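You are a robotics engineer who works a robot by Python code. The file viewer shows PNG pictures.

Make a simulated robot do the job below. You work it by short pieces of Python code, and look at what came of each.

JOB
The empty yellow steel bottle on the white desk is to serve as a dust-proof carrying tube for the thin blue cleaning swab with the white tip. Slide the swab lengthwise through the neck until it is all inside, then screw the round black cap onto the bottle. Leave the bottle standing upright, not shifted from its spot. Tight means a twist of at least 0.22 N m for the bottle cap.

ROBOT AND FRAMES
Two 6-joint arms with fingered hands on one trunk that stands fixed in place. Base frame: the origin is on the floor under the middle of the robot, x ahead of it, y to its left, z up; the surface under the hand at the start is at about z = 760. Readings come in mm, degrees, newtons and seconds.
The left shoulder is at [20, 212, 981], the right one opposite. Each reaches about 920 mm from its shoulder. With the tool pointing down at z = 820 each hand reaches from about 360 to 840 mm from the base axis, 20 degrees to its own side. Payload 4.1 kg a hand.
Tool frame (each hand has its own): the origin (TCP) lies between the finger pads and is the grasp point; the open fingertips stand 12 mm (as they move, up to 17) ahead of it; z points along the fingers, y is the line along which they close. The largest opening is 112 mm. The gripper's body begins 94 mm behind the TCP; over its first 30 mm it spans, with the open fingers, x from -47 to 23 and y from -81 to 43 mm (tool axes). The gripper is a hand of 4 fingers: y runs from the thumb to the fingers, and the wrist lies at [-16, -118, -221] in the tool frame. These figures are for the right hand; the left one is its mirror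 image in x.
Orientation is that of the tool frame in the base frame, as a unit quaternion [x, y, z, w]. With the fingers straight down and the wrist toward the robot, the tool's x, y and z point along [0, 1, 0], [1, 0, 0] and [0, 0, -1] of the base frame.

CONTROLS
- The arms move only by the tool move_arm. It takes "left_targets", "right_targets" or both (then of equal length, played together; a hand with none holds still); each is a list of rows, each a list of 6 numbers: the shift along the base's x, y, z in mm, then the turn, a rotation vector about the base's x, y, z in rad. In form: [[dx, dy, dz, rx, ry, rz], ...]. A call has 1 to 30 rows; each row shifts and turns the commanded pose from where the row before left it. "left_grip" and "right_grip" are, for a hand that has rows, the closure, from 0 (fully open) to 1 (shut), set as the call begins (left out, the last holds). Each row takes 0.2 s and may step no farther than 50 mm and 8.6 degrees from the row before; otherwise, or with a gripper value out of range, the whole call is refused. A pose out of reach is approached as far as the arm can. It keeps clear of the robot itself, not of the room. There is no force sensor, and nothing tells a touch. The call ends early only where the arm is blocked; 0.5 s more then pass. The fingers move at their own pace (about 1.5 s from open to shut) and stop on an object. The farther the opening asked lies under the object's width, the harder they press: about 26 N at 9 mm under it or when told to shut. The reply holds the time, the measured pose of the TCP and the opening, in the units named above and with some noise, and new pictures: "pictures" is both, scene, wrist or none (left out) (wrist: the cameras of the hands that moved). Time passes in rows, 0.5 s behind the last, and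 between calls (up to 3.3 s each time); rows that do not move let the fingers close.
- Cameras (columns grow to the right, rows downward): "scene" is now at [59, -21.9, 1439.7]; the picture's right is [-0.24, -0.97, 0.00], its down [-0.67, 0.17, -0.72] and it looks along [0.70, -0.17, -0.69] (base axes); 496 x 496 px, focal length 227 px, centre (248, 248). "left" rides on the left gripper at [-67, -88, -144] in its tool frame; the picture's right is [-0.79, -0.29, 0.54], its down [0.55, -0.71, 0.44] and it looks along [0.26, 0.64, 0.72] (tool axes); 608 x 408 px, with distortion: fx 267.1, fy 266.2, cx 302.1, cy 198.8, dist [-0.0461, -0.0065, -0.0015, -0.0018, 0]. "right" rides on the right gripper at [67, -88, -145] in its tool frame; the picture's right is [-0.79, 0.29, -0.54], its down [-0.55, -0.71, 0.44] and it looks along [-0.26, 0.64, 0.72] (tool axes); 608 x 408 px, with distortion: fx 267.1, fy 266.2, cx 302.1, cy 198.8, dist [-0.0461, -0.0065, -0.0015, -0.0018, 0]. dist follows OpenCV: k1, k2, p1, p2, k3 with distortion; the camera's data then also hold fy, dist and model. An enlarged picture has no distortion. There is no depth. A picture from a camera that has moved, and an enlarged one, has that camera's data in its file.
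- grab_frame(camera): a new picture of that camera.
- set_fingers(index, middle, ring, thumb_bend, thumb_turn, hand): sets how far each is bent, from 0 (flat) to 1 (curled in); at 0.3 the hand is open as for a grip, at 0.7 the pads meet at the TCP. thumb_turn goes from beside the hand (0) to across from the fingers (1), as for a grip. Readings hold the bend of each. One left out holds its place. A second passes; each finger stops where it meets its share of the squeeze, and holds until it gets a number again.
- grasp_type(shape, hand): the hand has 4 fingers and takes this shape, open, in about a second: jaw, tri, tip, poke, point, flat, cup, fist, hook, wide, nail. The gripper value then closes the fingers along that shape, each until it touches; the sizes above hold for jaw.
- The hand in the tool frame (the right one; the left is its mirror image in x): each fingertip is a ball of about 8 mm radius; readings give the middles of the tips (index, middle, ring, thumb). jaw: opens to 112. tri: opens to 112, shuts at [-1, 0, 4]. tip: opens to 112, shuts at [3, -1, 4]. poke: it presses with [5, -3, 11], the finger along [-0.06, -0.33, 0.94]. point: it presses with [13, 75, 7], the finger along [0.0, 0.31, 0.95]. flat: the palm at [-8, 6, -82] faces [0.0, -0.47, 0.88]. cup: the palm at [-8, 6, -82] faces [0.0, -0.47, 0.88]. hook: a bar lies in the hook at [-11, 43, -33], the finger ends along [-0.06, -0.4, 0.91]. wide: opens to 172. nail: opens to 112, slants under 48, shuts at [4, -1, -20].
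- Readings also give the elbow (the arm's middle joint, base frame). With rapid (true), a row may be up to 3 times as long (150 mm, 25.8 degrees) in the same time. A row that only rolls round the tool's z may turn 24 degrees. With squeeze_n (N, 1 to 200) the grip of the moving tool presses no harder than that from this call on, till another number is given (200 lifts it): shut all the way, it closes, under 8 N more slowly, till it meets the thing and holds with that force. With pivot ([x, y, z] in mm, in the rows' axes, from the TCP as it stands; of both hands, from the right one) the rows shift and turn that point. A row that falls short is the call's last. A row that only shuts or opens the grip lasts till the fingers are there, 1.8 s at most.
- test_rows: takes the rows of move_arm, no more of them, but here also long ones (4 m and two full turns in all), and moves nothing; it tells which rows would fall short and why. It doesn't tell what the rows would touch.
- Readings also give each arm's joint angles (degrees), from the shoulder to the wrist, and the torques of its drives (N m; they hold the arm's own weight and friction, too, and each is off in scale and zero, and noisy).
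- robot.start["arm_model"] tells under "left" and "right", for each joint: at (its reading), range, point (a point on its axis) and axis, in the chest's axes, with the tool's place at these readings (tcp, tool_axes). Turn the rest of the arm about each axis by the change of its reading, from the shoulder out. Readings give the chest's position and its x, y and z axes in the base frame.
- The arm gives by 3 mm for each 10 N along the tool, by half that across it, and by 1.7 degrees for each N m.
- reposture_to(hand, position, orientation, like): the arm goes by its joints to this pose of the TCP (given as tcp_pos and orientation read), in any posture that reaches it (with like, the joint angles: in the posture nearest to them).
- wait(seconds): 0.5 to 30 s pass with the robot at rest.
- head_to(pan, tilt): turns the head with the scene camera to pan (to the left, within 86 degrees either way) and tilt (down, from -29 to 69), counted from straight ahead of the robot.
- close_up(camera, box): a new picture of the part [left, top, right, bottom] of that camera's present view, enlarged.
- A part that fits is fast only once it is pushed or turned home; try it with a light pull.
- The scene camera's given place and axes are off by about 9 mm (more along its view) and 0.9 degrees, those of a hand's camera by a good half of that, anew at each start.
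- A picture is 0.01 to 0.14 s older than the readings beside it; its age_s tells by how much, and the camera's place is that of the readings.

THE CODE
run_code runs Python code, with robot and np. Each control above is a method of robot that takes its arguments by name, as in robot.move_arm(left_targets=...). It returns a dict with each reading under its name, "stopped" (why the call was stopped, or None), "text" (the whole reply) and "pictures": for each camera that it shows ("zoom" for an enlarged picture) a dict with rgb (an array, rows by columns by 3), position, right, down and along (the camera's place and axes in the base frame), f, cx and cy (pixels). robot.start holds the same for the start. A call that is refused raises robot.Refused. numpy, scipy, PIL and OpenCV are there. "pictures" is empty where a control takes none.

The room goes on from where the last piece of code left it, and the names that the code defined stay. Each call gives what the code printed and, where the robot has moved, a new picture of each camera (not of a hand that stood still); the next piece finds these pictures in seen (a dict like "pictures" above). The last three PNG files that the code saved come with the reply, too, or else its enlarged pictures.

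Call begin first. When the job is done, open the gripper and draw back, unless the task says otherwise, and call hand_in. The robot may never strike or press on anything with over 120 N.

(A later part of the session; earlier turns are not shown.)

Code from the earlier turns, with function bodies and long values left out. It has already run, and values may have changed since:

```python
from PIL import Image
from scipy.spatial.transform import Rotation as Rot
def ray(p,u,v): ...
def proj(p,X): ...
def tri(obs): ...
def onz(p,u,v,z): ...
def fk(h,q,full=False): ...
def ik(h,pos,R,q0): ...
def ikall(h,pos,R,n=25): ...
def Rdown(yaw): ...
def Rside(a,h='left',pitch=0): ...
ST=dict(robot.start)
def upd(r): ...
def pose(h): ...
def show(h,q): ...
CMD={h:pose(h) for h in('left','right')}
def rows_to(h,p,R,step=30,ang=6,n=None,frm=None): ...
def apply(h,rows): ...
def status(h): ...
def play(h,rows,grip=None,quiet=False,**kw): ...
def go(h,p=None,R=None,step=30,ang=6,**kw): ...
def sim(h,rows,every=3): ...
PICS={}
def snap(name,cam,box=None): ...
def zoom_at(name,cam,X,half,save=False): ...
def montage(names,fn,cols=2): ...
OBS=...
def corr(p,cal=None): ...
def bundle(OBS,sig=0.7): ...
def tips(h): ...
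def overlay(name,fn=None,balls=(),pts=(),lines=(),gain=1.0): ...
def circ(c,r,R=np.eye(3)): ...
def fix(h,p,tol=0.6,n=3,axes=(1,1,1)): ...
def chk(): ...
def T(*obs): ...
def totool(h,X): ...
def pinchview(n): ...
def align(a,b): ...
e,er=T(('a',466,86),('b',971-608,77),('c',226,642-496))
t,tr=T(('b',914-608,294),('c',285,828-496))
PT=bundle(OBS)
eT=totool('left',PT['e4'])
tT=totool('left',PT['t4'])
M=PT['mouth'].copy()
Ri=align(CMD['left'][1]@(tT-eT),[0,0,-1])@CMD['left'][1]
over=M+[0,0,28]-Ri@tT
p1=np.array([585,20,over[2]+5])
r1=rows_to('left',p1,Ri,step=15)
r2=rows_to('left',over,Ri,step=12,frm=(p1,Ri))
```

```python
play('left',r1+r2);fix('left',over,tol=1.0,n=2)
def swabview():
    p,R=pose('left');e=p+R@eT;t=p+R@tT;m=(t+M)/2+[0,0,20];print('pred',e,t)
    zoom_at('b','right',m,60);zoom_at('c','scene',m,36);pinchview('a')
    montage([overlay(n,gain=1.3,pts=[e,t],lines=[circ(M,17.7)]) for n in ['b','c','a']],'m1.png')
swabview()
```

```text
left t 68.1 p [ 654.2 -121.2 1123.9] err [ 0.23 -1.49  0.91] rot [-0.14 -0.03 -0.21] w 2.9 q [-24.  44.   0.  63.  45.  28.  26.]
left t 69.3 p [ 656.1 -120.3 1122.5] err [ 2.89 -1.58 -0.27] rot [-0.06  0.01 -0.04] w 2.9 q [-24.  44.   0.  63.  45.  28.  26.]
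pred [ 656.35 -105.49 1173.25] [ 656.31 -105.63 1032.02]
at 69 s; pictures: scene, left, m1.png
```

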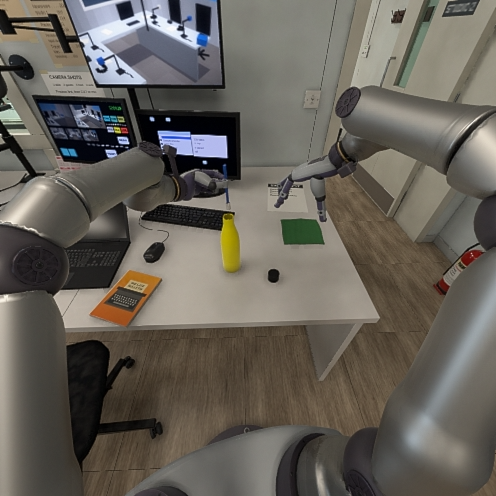

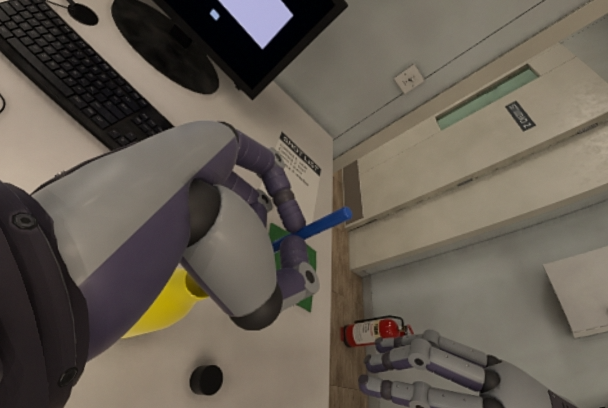

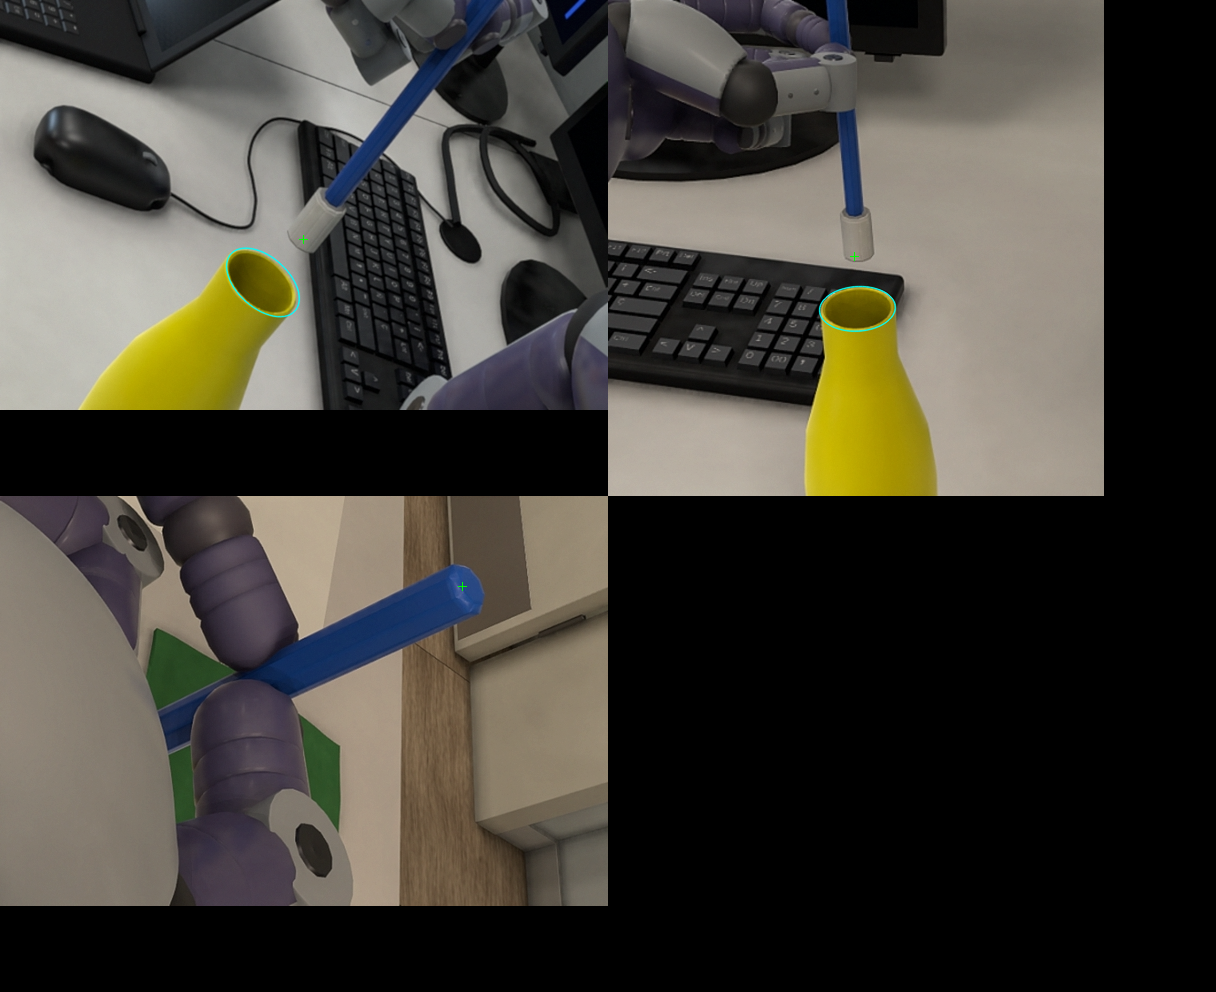

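```python
go('left',CMD['left'][0]+[0,1.5,-35],step=7);go('left',CMD['left'][0]+[0,0,-32],step=7)
swabview()
```

```text
left t 70.9 p [ 654.  -119.9 1087.2] err [ 0.79 -2.68 -0.57] rot [-0.06  0.01 -0.04] w 2.9 q [-22.  45.   0.  66.  54.  26.  16.]
left t 72.4 p [ 654.3 -117.4 1056.7] err [ 1.09 -0.18  0.93] rot [-0.06  0.01 -0.04] w 1.5 q [-20.  47.   0.  68.  61.  26.   7.]
pred [ 654.55 -102.59 1107.45] [ 654.51 -102.73  966.22]
at 72 s; pictures: scene, left, m1.png
```

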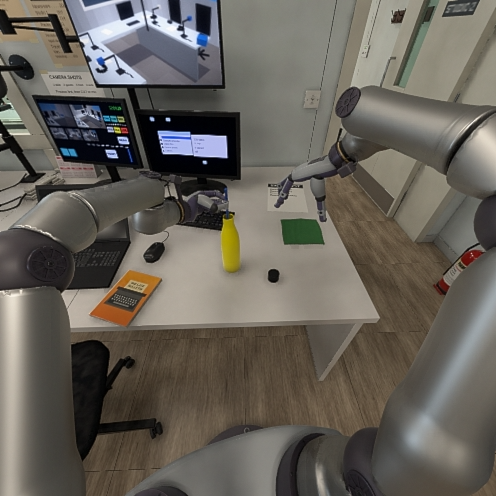

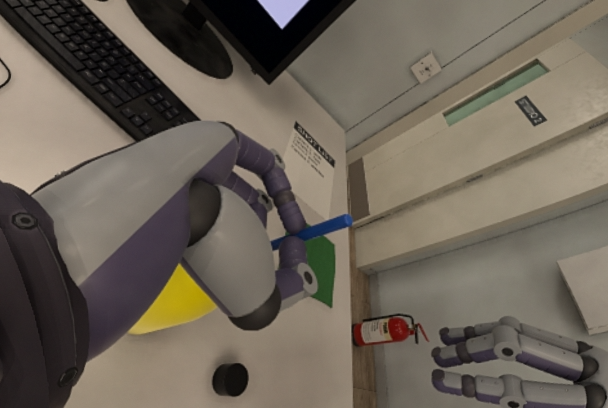

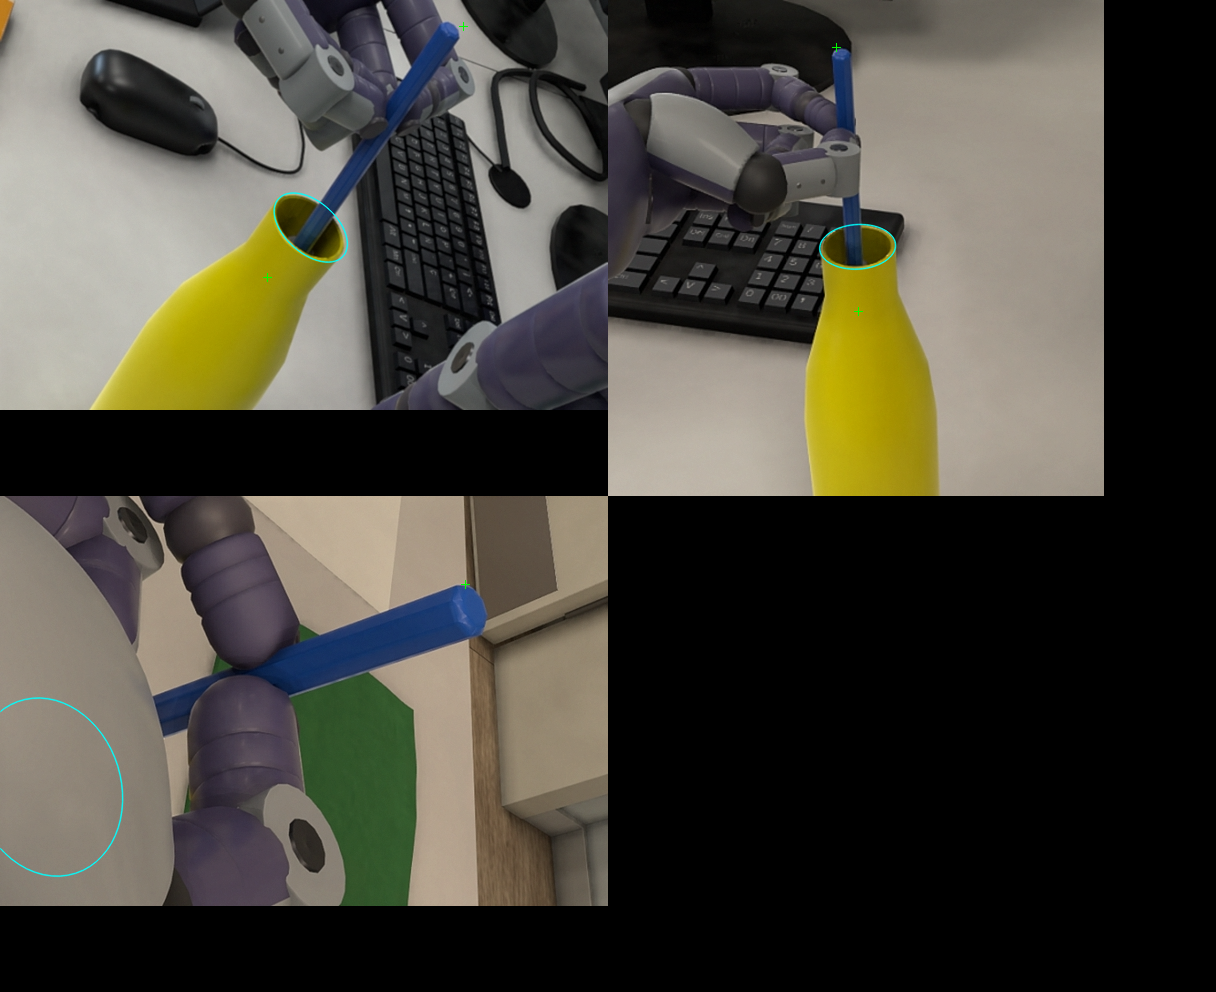

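```python
go('left',CMD['left'][0]+[0,-1,-12],step=6)
zoom_at('c0','scene',M+[0,0,20],30)
play('left',[[0]*6]*3,grip=0.8);upd(robot.wait(seconds=1.5))
zoom_at('b','right',M,60);zoom_at('c','scene',M+[0,0,-80],70)
montage([overlay(n,gain=1.3,lines=[circ(M,17.7)]) for n in ['c0','b','c']],'m1.png')
```

```text
left t 73.3 p [ 654.5 -119.7 1045.3] err [ 1.29 -1.48  1.53] rot [-0.06  0.01 -0.04] w 1.5 q [-19.  48.   0.  68.  64.  25.   4.]
left t 74.8 p [ 654.4 -119.8 1045.2] err [ 1.19 -1.58  1.43] rot [-0.06  0.01 -0.04] w 22.7 q [-19.  48.   0.  68.  64.  25.   4.]
at 76 s; pictures: scene, left, m1.png
```

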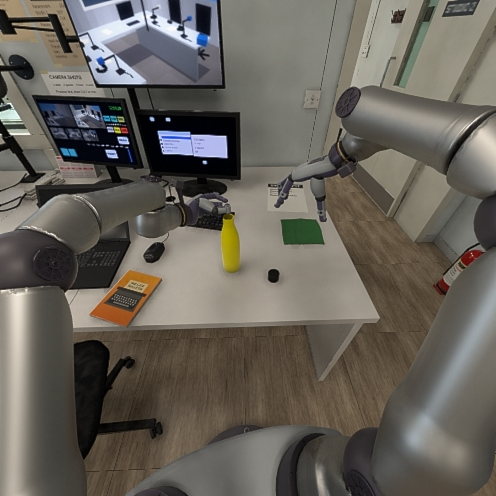

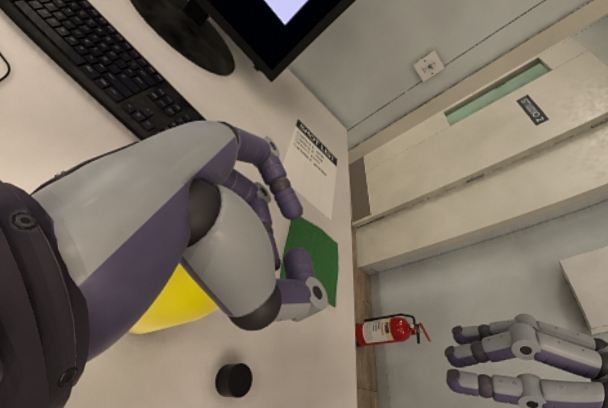

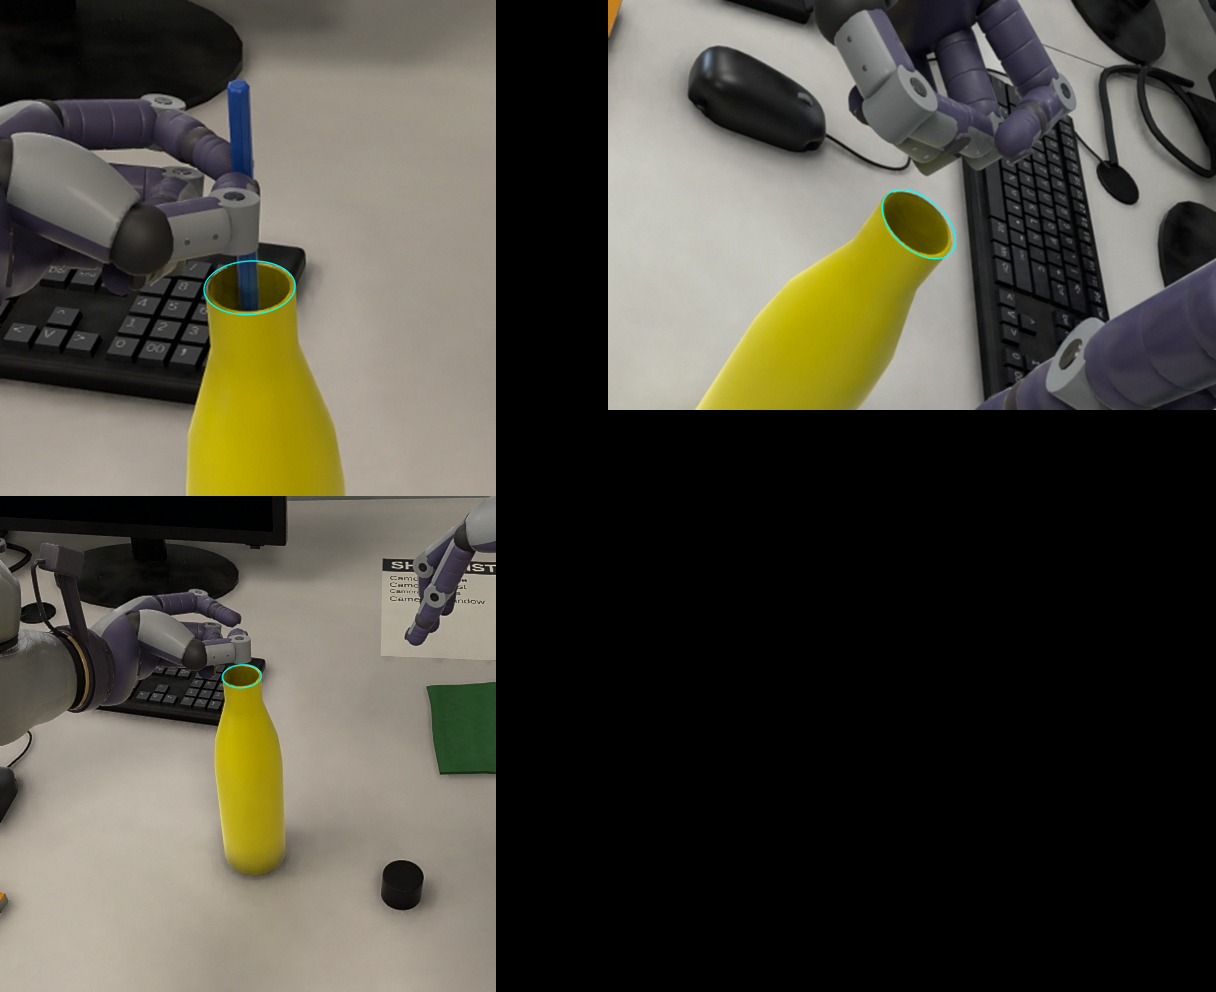

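```python
go('left',CMD['left'][0]+[0,15,20],step=12,quiet=True)
go('left',[600,80,1050],step=25)
upd(robot.grasp_type(shape='jaw',hand='left'))
Rl=Rdown(-45);pc=corr(robot.grab_frame(camera='right')['pictures']['right']|{'cam':'right'});camT=totool('right',pc['position']);print(camT)
tl=np.array([M[0],M[1],0])-Rl@camT;tl[2]=1045;print(tl)
rr=rows_to('right',tl,Rl);sim('right',rr)
print(robot.test_rows(right_targets=[[float(x) for x in r] for r in rr])['text'])
```

```text
left t 79.5 p [ 601.7   75.1 1052.4] err [ 1.7 -4.9  2.4] rot [-0.09  0.04  0.14] w 22.8 q [  0.  32.   0.  85.  67.  41. -10.]
[  73.5   -90.14 -145.93]
[ 665.96 -220.66 1045.  ]
0 [ 530. -276. 1087.] e0.0  q [ -5.  16.   0.  80.  -0.  55. -34.] elbow [ 154. -319. 1311.] wrist [ 442. -356. 1308.]
3 [ 559. -264. 1078.] e0.0  q [-10.  17.   0.  86. -17.  44.  -6.] elbow [ 159. -308. 1312.] wrist [ 451. -315. 1299.]
6 [ 588. -252. 1069.] e0.0  q [-13.  20.   0.  89. -37.  42.  28.] elbow [ 177. -293. 1308.] wrist [ 470. -269. 1290.]
9 [ 617. -240. 1060.] e0.0  q [-16.  26.   0.  87. -51.  48.  55.] elbow [ 208. -271. 1296.] wrist [ 499. -222. 1281.]
12 [ 646. -229. 1051.] e0.0  q [-18.  35.   0.  77. -56.  60.  72.] elbow [ 249. -238. 1273.] wrist [ 539. -177. 1272.]
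14 [ 666. -221. 1045.] e0.0  q [-19.  43.   0.  65. -56.  69.  79.] elbow [ 281. -210. 1245.] wrist [ 571. -149. 1266.]
every row is in reach
right fingertips at the last pose, as now bent (base frame): [[718.0, -256.0, 1041.0], [702.0, -273.0, 1041.0], [686.0, -289.0, 1045.0], [620.0, -174.0, 1043.0]]
at 80 s; pictures: scene, left
```

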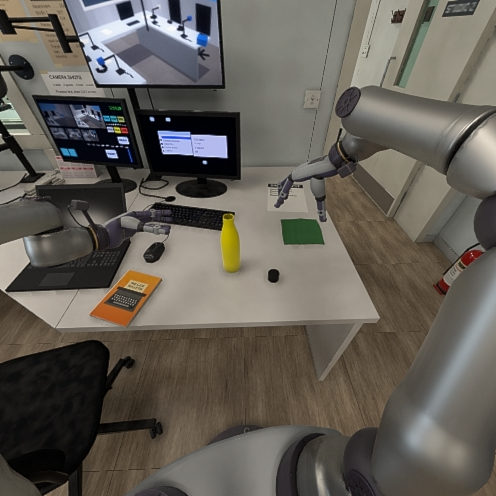

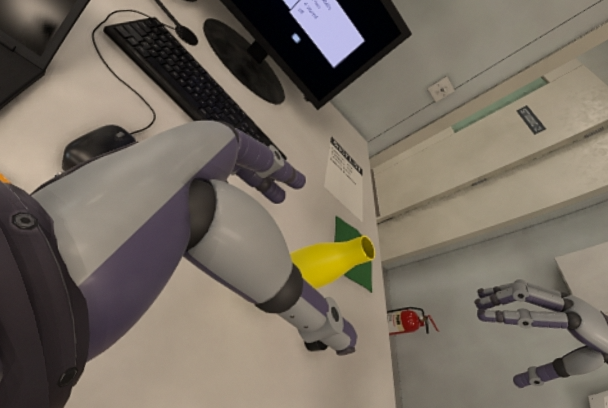

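```python
play('right',rr);upd(robot.wait(seconds=0.5))
zoom_at('R5mouth','right',M,45)
montage([overlay('R5mouth',gain=2.0,lines=[circ(M,17.7)])],'m1.png',1)
```

```text
right t 84.0 p [ 666.6 -218.6 1045. ] err [ 0.64  2.06 -0.  ] rot [ 0.18 -0.42 -0.23] w 111.6 q [-20.  42.   0.  67. -56.  69.  81.]
at 84 s; pictures: scene, right, m1.png
```

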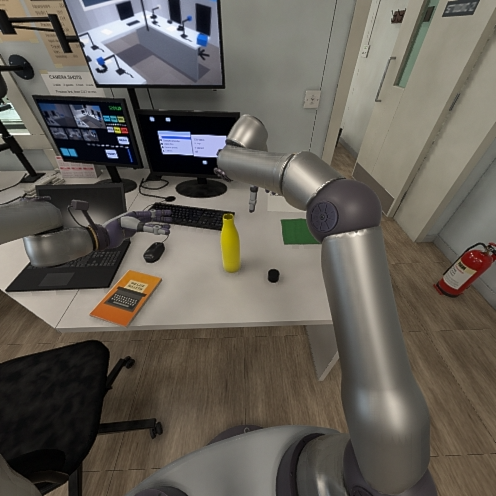

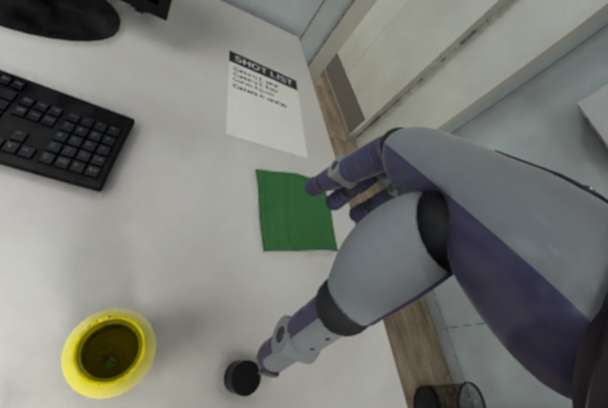

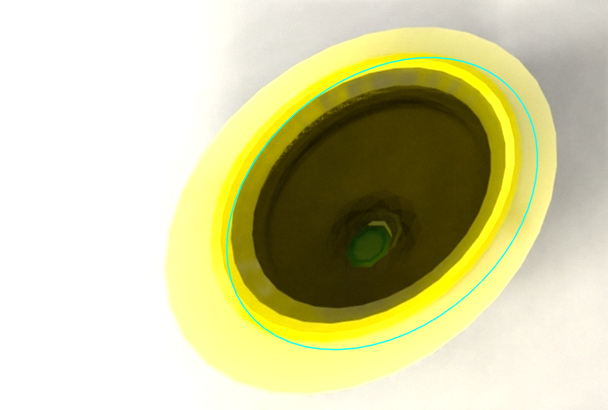

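```python
OBS['mouth']+=[('R5mouth',368.5,196)]
import io,contextlib
with contextlib.redirect_stdout(io.StringIO()) as f_: PT=bundle(OBS)
print('\n'.join(l for l in f_.getvalue().split('\n') if l.startswith(('mouth','captop','left','right','scene'))))
M=PT['mouth'].copy()
zoom_at('Sb0','scene',[M[0],M[1],880],36)
p=corr(PICS['Sb0']);im=p['rgb'].astype(int);mask=(im[...,0]+im[...,1])/2-im[...,2]>45
for z in range(780,1001,15):
    X=np.array([M[0],M[1],z]);u,v=proj(p,X);row=np.where(mask[int(v)])[0];row=row[abs(row-u)<80];dep=(X-p['position'])@p['along']
    print(z,round((row.max()-row.min()+1)*dep/p['f'],1),round(((row.max()+row.min())/2-u)*dep/p['f'],1))
Rh=Rside(-95);hold=np.array([M[0],M[1],885]);pre=hold-Rh[:,2]*110
r1=rows_to('left',pre,Rh);r2=rows_to('left',hold,Rh,frm=(pre,Rh),step=15);sim('left',r1+r2,2)
print(robot.test_rows(left_targets=[[float(x) for x in r] for r in r1+r2])['text'])
```

```text
mouth S0 [-0.2  -0.21]
mouth R0 [0.94 0.76]
mouth L0 [-1.23  0.37]
mouth R1mouth [-1.15  0.11]
mouth R2mouth [-1.4   0.34]
mouth L2mouth [-0.2  -0.08]
mouth L4mouth [-0.04 -0.26]
mouth R4mouth [ 1.24 -0.39]
mouth R5mouth [ 1.31 -0.03]
captop S0 [0.06 0.72]
captop R0 [ 1.18 -0.09]
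captop L0 [0.02 0.56]
captop R1cap [-0.61 -0.29]
captop R2cap [-0.65 -0.13]
captop L2cap [ 0.15 -0.62]
captop L4cap [-0.29  0.11]
captop R4cap [1.27 0.11]
scene [-0.91  2.77  2.89  0.01  0.17  0.34] [3.73 3.59 2.39 0.26 0.27 0.18]
left [ -1.66   2.51 -12.42  -0.38  -0.01  -0.05] [0.84 0.85 1.   0.1  0.11 0.1 ]
right [-3.53 -3.7  -5.31  0.14  0.29  0.14] [0.73 0.84 0.99 0.11 0.09 0.09]
mouth [ 654.61 -104.5  1004.48] [0.52 0.53 0.67]
captop [ 561.4  -244.73  791.7 ] [0.44 0.47 0.83]
780 66.9 -0.9
795 67.8 -0.4
810 68.1 -0.2
825 67.8 -0.2
840 68.1 -0.5
855 68.3 -0.2
870 68.0 -0.1
885 68.2 -0.3
900 67.3 -0.0
915 64.9 0.1
930 61.6 0.2
945 53.3 0.3
960 43.9 0.3
975 35.6 0.2
990 34.6 -0.1
0 [ 609.   69. 1026.] e0.0  q [  2.  36.   0.  84.  73.  43. -19.] elbow [ 266.  317. 1238.] wrist [ 497.  288. 1078.]
2 [628.  48. 979.] e0.0  q [  5.  46.   0.  81.  84.  48. -35.] elbow [ 308.  315. 1192.] wrist [ 518.  273. 1008.]
4 [646.  26. 932.] e0.0  q [  6.  56.   0.  74.  91.  53. -45.] elbow [ 345.  306. 1135.] wrist [541. 255. 938.]
6 [664.   5. 885.] e0.0  q [  7.  68.   0.  64.  94.  59. -50.] elbow [ 373.  289. 1067.] wrist [566. 236. 868.]
8 [662. -22. 885.] e0.0  q [  5.  68.   0.  65.  97.  57. -52.] elbow [ 376.  274. 1069.] wrist [563. 209. 868.]
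10 [659. -50. 885.] e0.0  q [  2.  69.   0.  66. 100.  56. -54.] elbow [ 378.  259. 1069.] wrist [561. 181. 868.]
12 [657. -77. 885.] e0.0  q [ -0.  70.   0.  66. 103.  54. -55.] elbow [ 380.  242. 1068.] wrist [559. 154. 868.]
14 [ 655. -105.  885.] e0.0  q [ -3.  71.   0.  65. 105.  53. -57.] elbow [ 381.  225. 1067.] wrist [556. 126. 868.]
every row is in reach
left fingertips at the last pose, as now bent (base frame): [[718.0, -116.0, 898.0], [718.0, -117.0, 875.0], [719.0, -112.0, 852.0], [592.0, -103.0, 886.0]]
at 84 s; pictures: scene, 189_zoom.png
```

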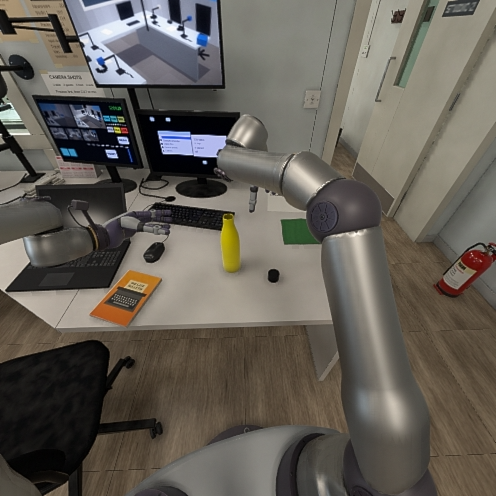

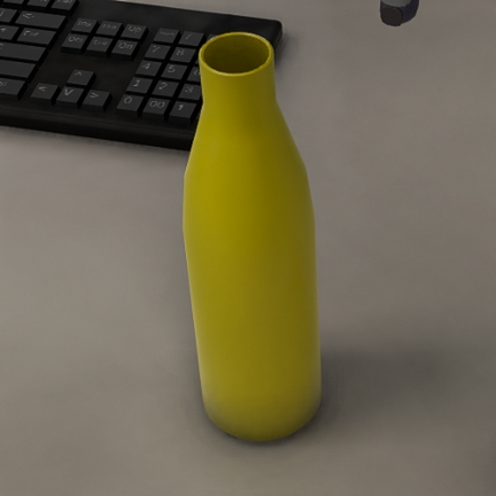

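```python
Rh=Rside(-88)@Rot.from_rotvec([0,np.radians(8),0]).as_matrix();print(Rh)
hold=np.array([M[0],M[1],878])-Rh[:,2]*0;pre=hold-Rh[:,2]*95
play('left',rows_to('left',pre,Rh,step=20),grip=0,squeeze_n=8)
zoom_at('c','scene',pre+[0,60,0],80);Image.fromarray(PICS['c']['rgb']).save('m1.png')
```

```text
[[-0.    1.    0.03]
 [ 0.14  0.03 -0.99]
 [-0.99  0.   -0.14]]
left t 86.9 p [652.2 -14.7 894.9] err [ 0.87 -4.21  3.68] rot [-0.03  0.02  0.24] w 111.6 q [  4.  60.   0.  79. 106.  49. -66.]
at 87 s; pictures: scene, left, m1.png
```

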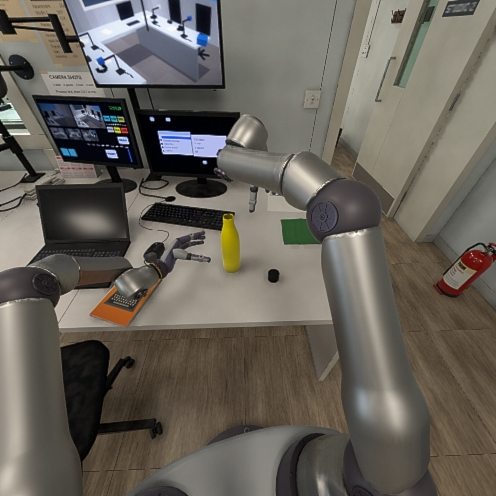

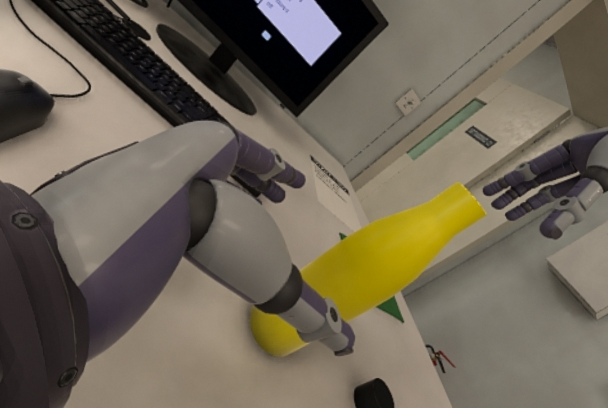

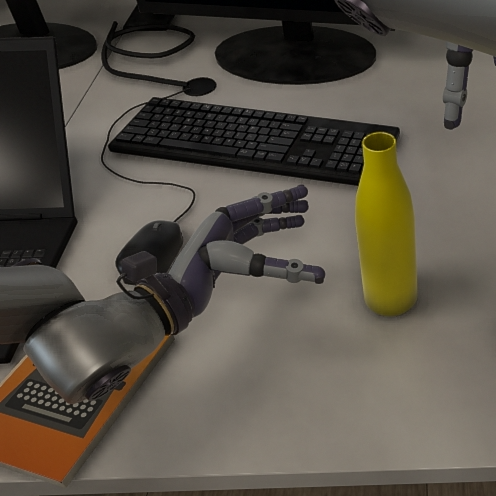

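```python
hold=np.array([M[0],M[1],878])-Rh[:,2]*2
go('left',hold+[0,3,-2],step=12);fix('left',hold,tol=1.2,n=2)
play('left',[[0]*6],grip=0.28);print(ST['left_fingertips']);T_=tips('left');print(T_,np.linalg.norm(T_[:,:2]-M[:2],axis=1)-42)
zoom_at('b','right',[M[0],M[1],880],90);zoom_at('c','scene',[M[0],M[1],900],45)
montage([overlay(n,lines=[circ(M,17.3)],balls=[(t,8) for t in T_]) for n in 'bc'],'m1.png')
```

```text
left t 88.9 p [ 654.2 -101.6  878.3] err [-0.34 -2.07  2.02] rot [-0.14  0.01  0.36] w 111.6 q [ -4.  66.   0.  76. 116.  45. -72.]
left t 88.9 p [ 654.2 -101.6  878.3] err [-0.34 -2.07  2.02] rot [-0.14  0.01  0.36] w 111.6 q [ -4.  66.   0.  76. 116.  45. -72.]
left t 90.6 p [ 654.1 -101.2  878.1] err [-0.44 -1.67  1.82] rot [-0.14  0.01  0.36] w 79.9 q [ -4.  66.   0.  76. 116.  45. -72.]
[[-10.3, 46.9, 5.2], [11.1, 48.1, 4.2], [33.2, 48.0, -0.7], [-0.3, -48.2, 2.7]]
[[ 701.23 -105.83  887.58]
 [ 702.27 -101.86  866.52]
 [ 701.84  -94.    845.3 ]
 [ 606.05 -105.89  878.04]] [4.64 5.73 6.38 6.58]
at 91 s; pictures: scene, left, m1.png
```

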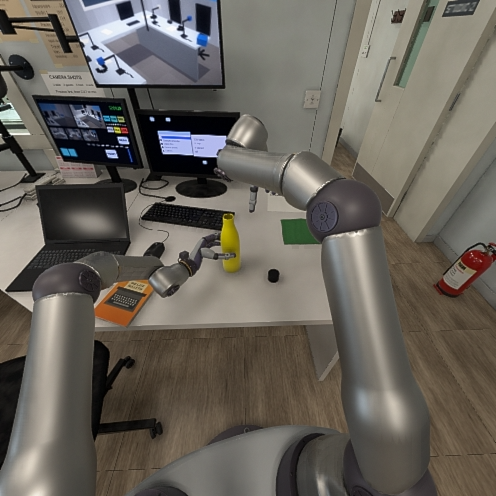

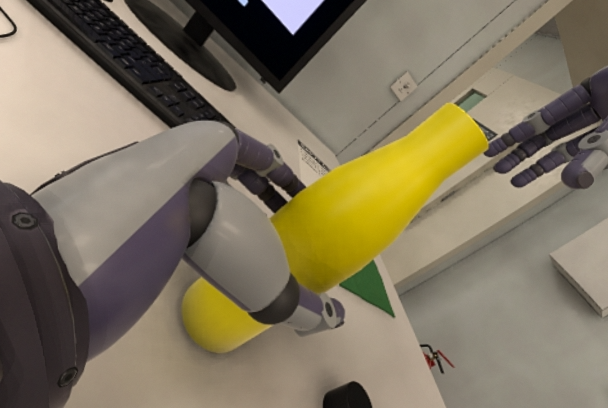

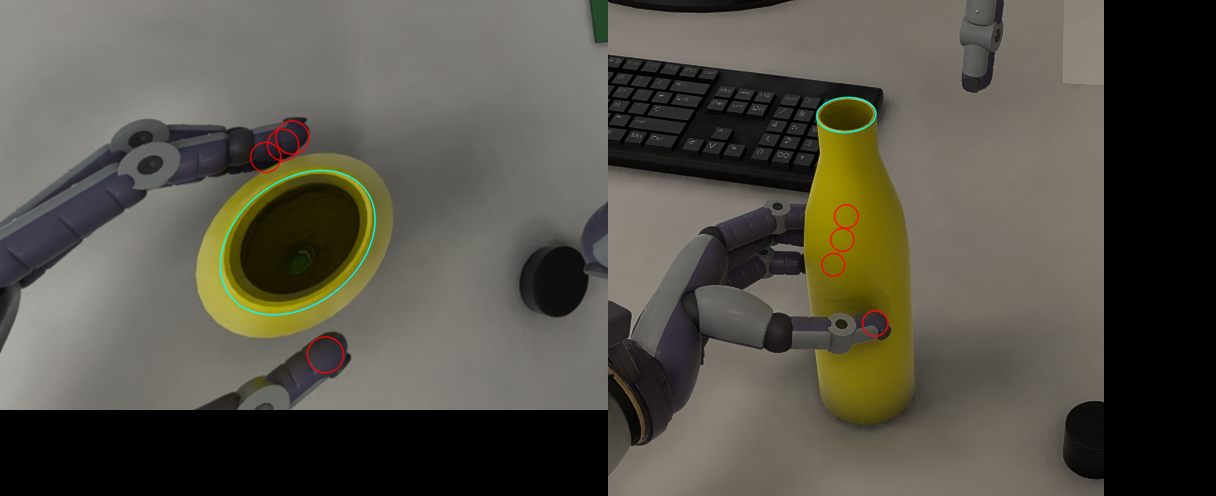

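```python
go('left',CMD['left'][0]+[0.8,-6,0],step=4)
T_=tips('left');print(T_,np.linalg.norm(T_[:,:2]-M[:2],axis=1)-42)
play('left',[[0]*6],grip=1.0,squeeze_n=5);upd(robot.wait(seconds=1.5));status('left');print(ST['left_fingertips'],ST['left_joint torques'])
def bottleview():
    zoom_at('b','right',M,60);zoom_at('c','scene',[M[0],M[1],890],40);zoom_at('a','left',M,60)
    montage([overlay(n,lines=[circ(M,17.3),circ([M[0],M[1],770],34)]) for n in 'bca'],'m1.png')
bottleview()
```

```text
left t 91.4 p [ 656.  -107.   876.9] err [ 0.66 -1.47  0.62] rot [-0.14  0.01  0.36] w 80.8 q [ -4.  66.   0.  76. 116.  45. -72.]
[[ 703.13 -111.63  886.38]
 [ 704.17 -107.66  865.32]
 [ 703.74  -99.8   844.1 ]
 [ 607.95 -111.69  876.84]] [7.04 7.66 7.35 5.21]
left t 92.7 p [ 656.2 -106.8  877.1] err [ 0.86 -1.27  0.82] rot [-0.14  0.01  0.36] w 62.7 q [ -4.  66.   0.  76. 116.  45. -72.]
left t 94.2 p [ 656.1 -106.9  877. ] err [ 0.76 -1.37  0.72] rot [-0.14  0.01  0.36] w 60.4 q [ -4.  66.   0.  76. 116.  45. -72.]
[[-8.6, 35.3, 5.2], [10.7, 36.3, 4.1], [31.6, 36.9, 0.0], [0.2, -41.5, 3.0]] [-7.41, -21.6, 0.08, -4.41, 0.96, 1.49, -0.12]
at 94 s; pictures: scene, left, m1.png
```

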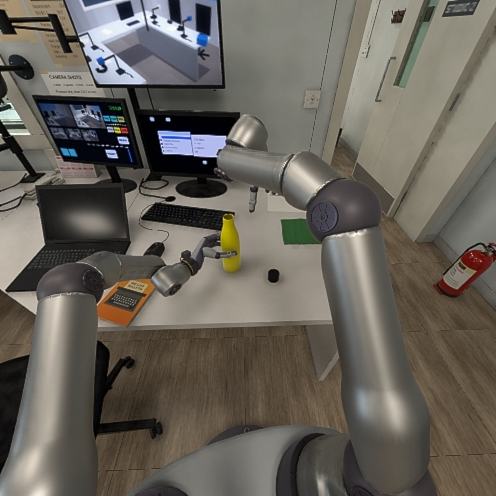

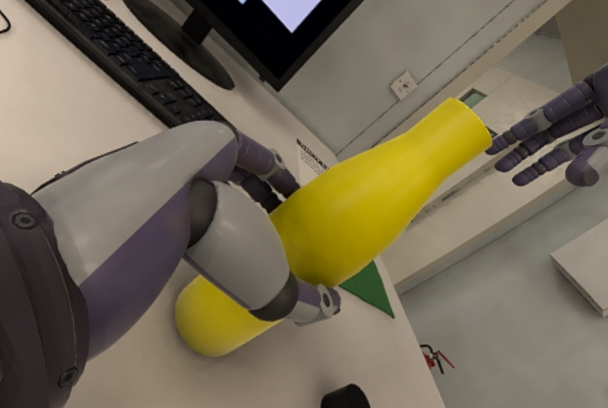

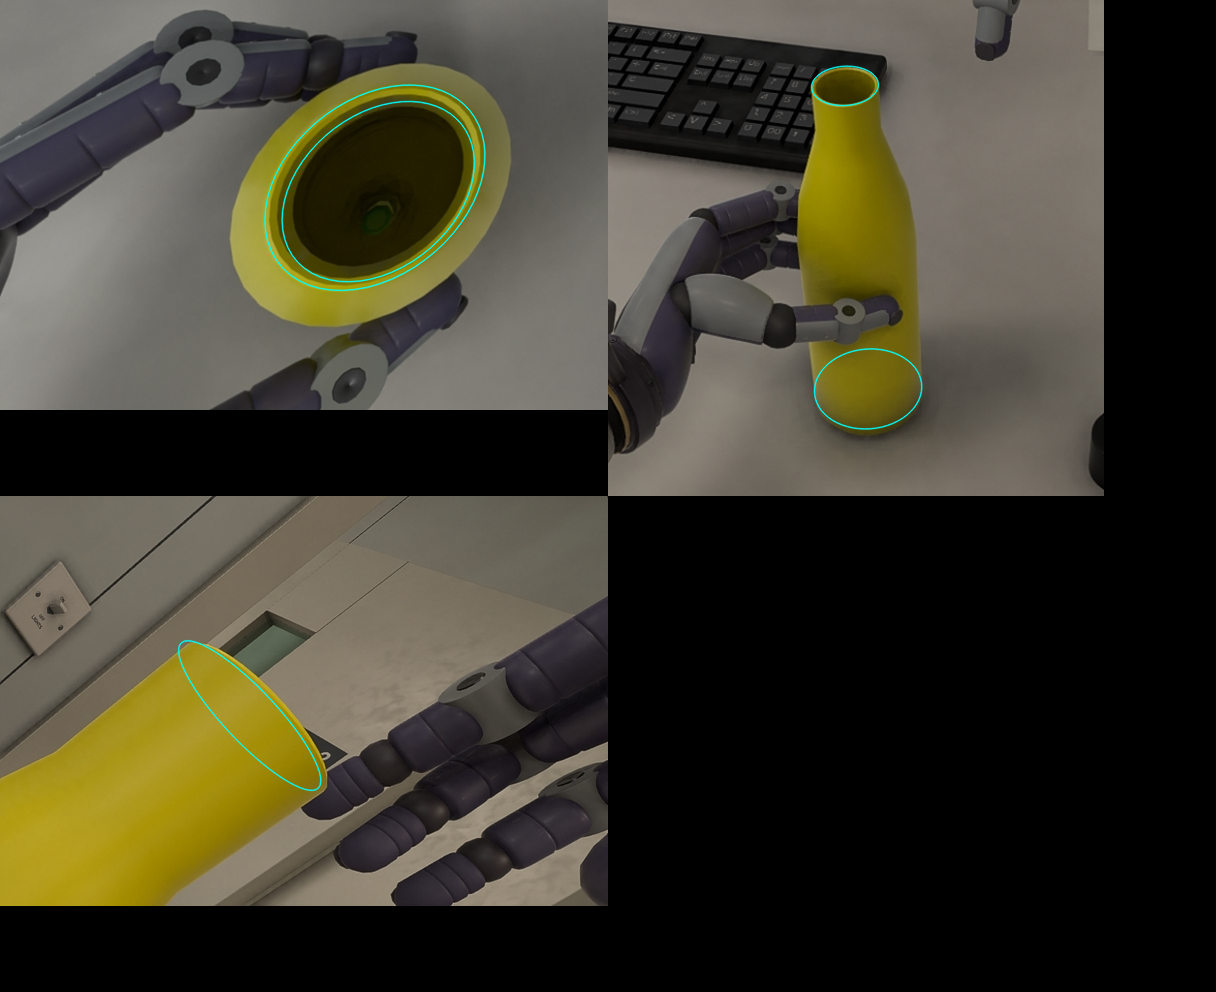

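```python
play('left',[[0]*6],grip=1.0,squeeze_n=12,quiet=True);play('left',[[0]*6],grip=1.0,squeeze_n=20);upd(robot.wait(seconds=1));status('left');print(ST['left_fingertips'],ST['left_joint torques'])
bottleview()
q=np.array(ST['right_joint angles'])
for yaw in range(-105,91,15):
    q1,e=ik('right',np.array([M[0],M[1],1010]),Rdown(yaw),q);print(yaw,'e%.1f'%e,end='');show('right',q1)
    if e<1:q=q1
```

```text
left t 95.3 p [ 656.  -107.   877.1] err [ 0.66 -1.47  0.82] rot [-0.14  0.01  0.36] w 57.1 q [ -4.  66.   0.  76. 116.  45. -72.]
left t 96.3 p [ 656.  -107.1  877.1] err [ 0.66 -1.57  0.82] rot [-0.14  0.01  0.36] w 57.0 q [ -4.  66.   0.  76. 116.  45. -72.]
[[-9.4, 33.5, 4.5], [10.6, 34.3, 3.7], [32.3, 35.9, -0.7], [0.2, -40.5, 2.0]] [-7.14, -21.68, 0.1, -4.54, 0.97, 1.3, -0.13]
-105 e43.3  q [-29.  71.   0.  22. -51. 111. 124.] elbow [ 335.  -74. 1121.] wrist [ 603.    1. 1222.]
-90 e24.3  q [-30.  71.   0.  22. -54. 107. 110.] elbow [ 335.  -73. 1122.] wrist [ 601.    5. 1224.]
-75 e5.3  q [-29.  71.   0.  23. -55. 103.  97.] elbow [ 334.  -75. 1125.] wrist [ 600.    3. 1229.]
-60 e0.0  q [-29.  57.   0.  51. -55.  86.  97.] elbow [ 307. -118. 1197.] wrist [ 581.  -10. 1231.]
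-45 e0.0  q [-28.  49.   0.  66. -57.  72.  91.] elbow [ 287. -149. 1232.] wrist [ 559.  -33. 1231.]
-30 e0.0  q [-27.  44.   0.  75. -58.  60.  81.] elbow [ 271. -175. 1252.] wrist [ 544.  -60. 1231.]
-15 e0.0  q [-25.  40.   0.  80. -56.  49.  68.] elbow [ 261. -196. 1263.] wrist [ 536.  -90. 1231.]
0 e0.0  q [-23.  38.   0.  81. -48.  41.  48.] elbow [ 257. -211. 1267.] wrist [ 536. -121. 1231.]
15 e0.0  q [-21.  38.   0.  76. -32.  38.  20.] elbow [ 260. -218. 1265.] wrist [ 545. -151. 1231.]
30 e0.0  q [-19.  40.   0.  67. -13.  43. -10.] elbow [ 273. -221. 1253.] wrist [ 561. -178. 1231.]
45 e0.0  q [-16.  45.   0.  54.   0.  55. -34.] elbow [ 293. -220. 1232.] wrist [ 583. -200. 1231.]
60 e0.0  q [-14.  52.   0.  37.   8.  71. -51.] elbow [ 323. -210. 1196.] wrist [ 610. -215. 1231.]
75 e8.1  q [-13.  63.   0.  10.  13.  92. -62.] elbow [ 358. -187. 1133.] wrist [ 628. -223. 1228.]
90 e27.1  q [-12.  64.   0.   9.  16.  97. -74.] elbow [ 359. -188. 1130.] wrist [ 629. -226. 1224.]
at 96 s; pictures: scene, left, m1.png
```

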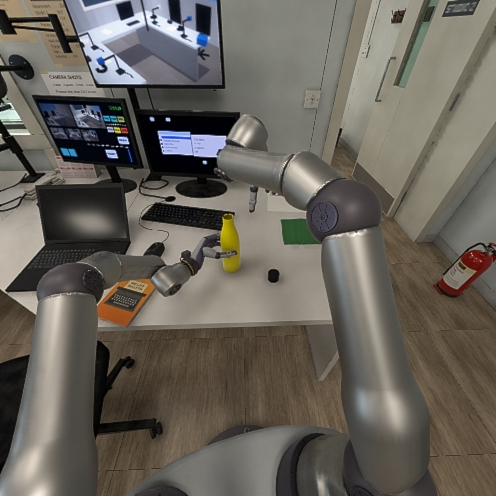

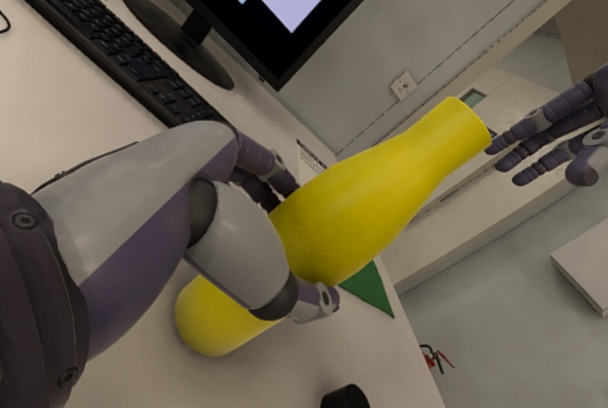

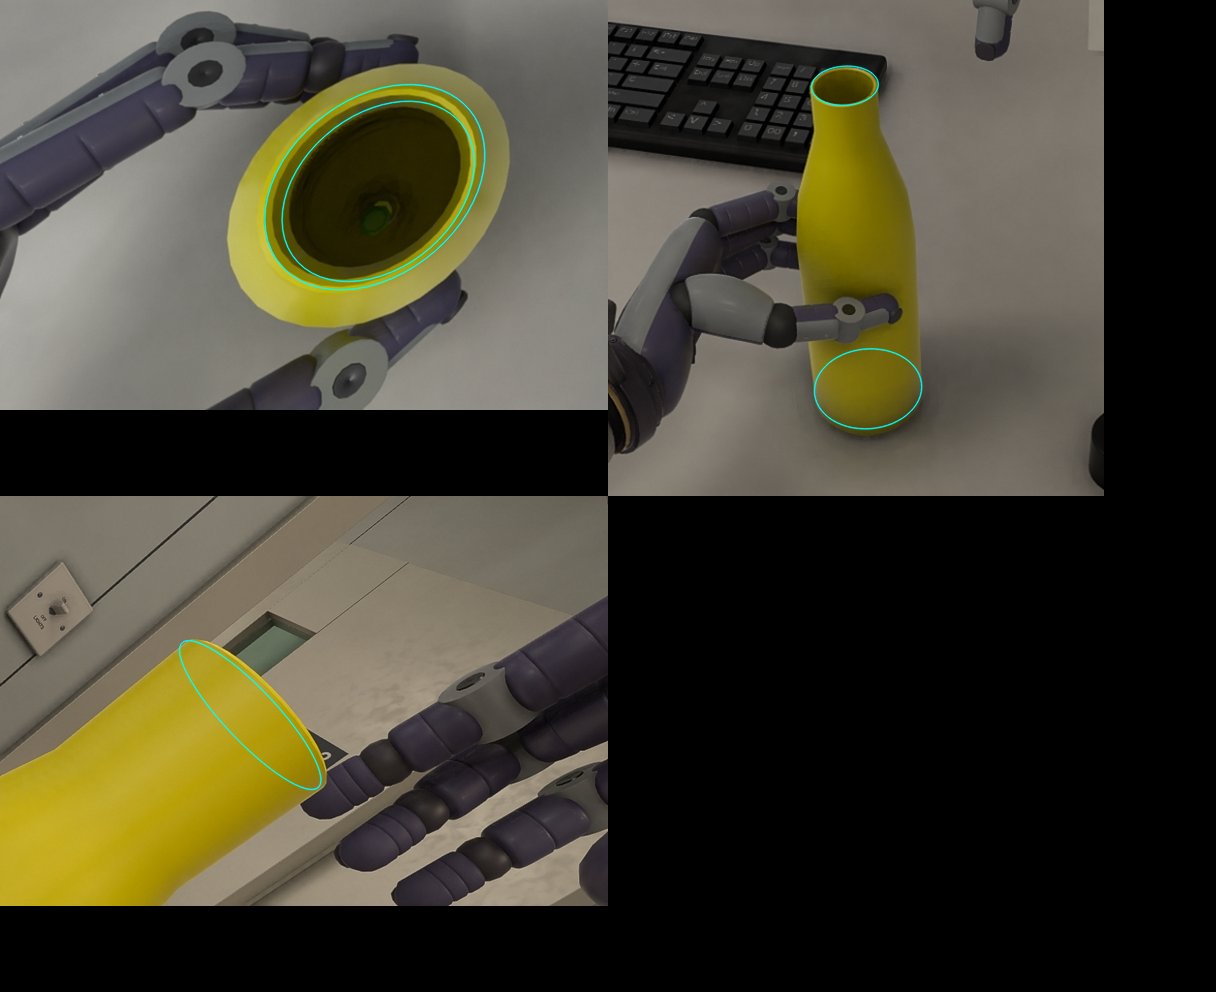

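```python
C=PT['captop'].copy();Rc=Rdown(20)
go('right',[570,-250,1020],Rdown(-10),quiet=True)
go('right',[C[0],C[1],850],Rc)
upd(robot.grasp_type(shape='tri',hand='right'))
for g in (0.64,0.45):
    play('right',[[0]*6],grip=g,quiet=True);print(g,ST['right_grip_width'],ST['right_fingertips'])
status('right')
zoom_at('R6cap','right',C,40);zoom_at('c','scene',C+[0,0,40],45)
montage([overlay(n,lines=[circ(C,20.7)],balls=[(t,8) for t in tips('right')],gain=1.4) for n in ['R6cap','c']],'m1.png')
```

```text
right t 99.9 p [ 561.8 -245.4  866.6] err [ 0.4  -0.67 16.6 ] rot [-0.28  0.2  -3.01] w 111.6 q [  11.   28.    0.  116. -139.   -0.  104.]
0.64 37.6 [[9.1, 27.8, 4.1], [-11.0, 29.1, 4.3], [-26.6, -21.3, -45.5], [-0.3, -28.1, 5.1]]
0.45 59.4 [[10.1, 38.1, 4.6], [-11.1, 37.6, 4.0], [-26.6, -21.3, -45.5], [-0.6, -39.3, 3.8]]
right t 103.8 p [ 561.8 -245.4  866.7] err [ 0.4  -0.67 16.7 ] rot [-0.28  0.2  -3.01] w 59.4 q [  11.   28.    0.  116. -139.   -0.  104.]
at 104 s; pictures: scene, right, m1.png
```

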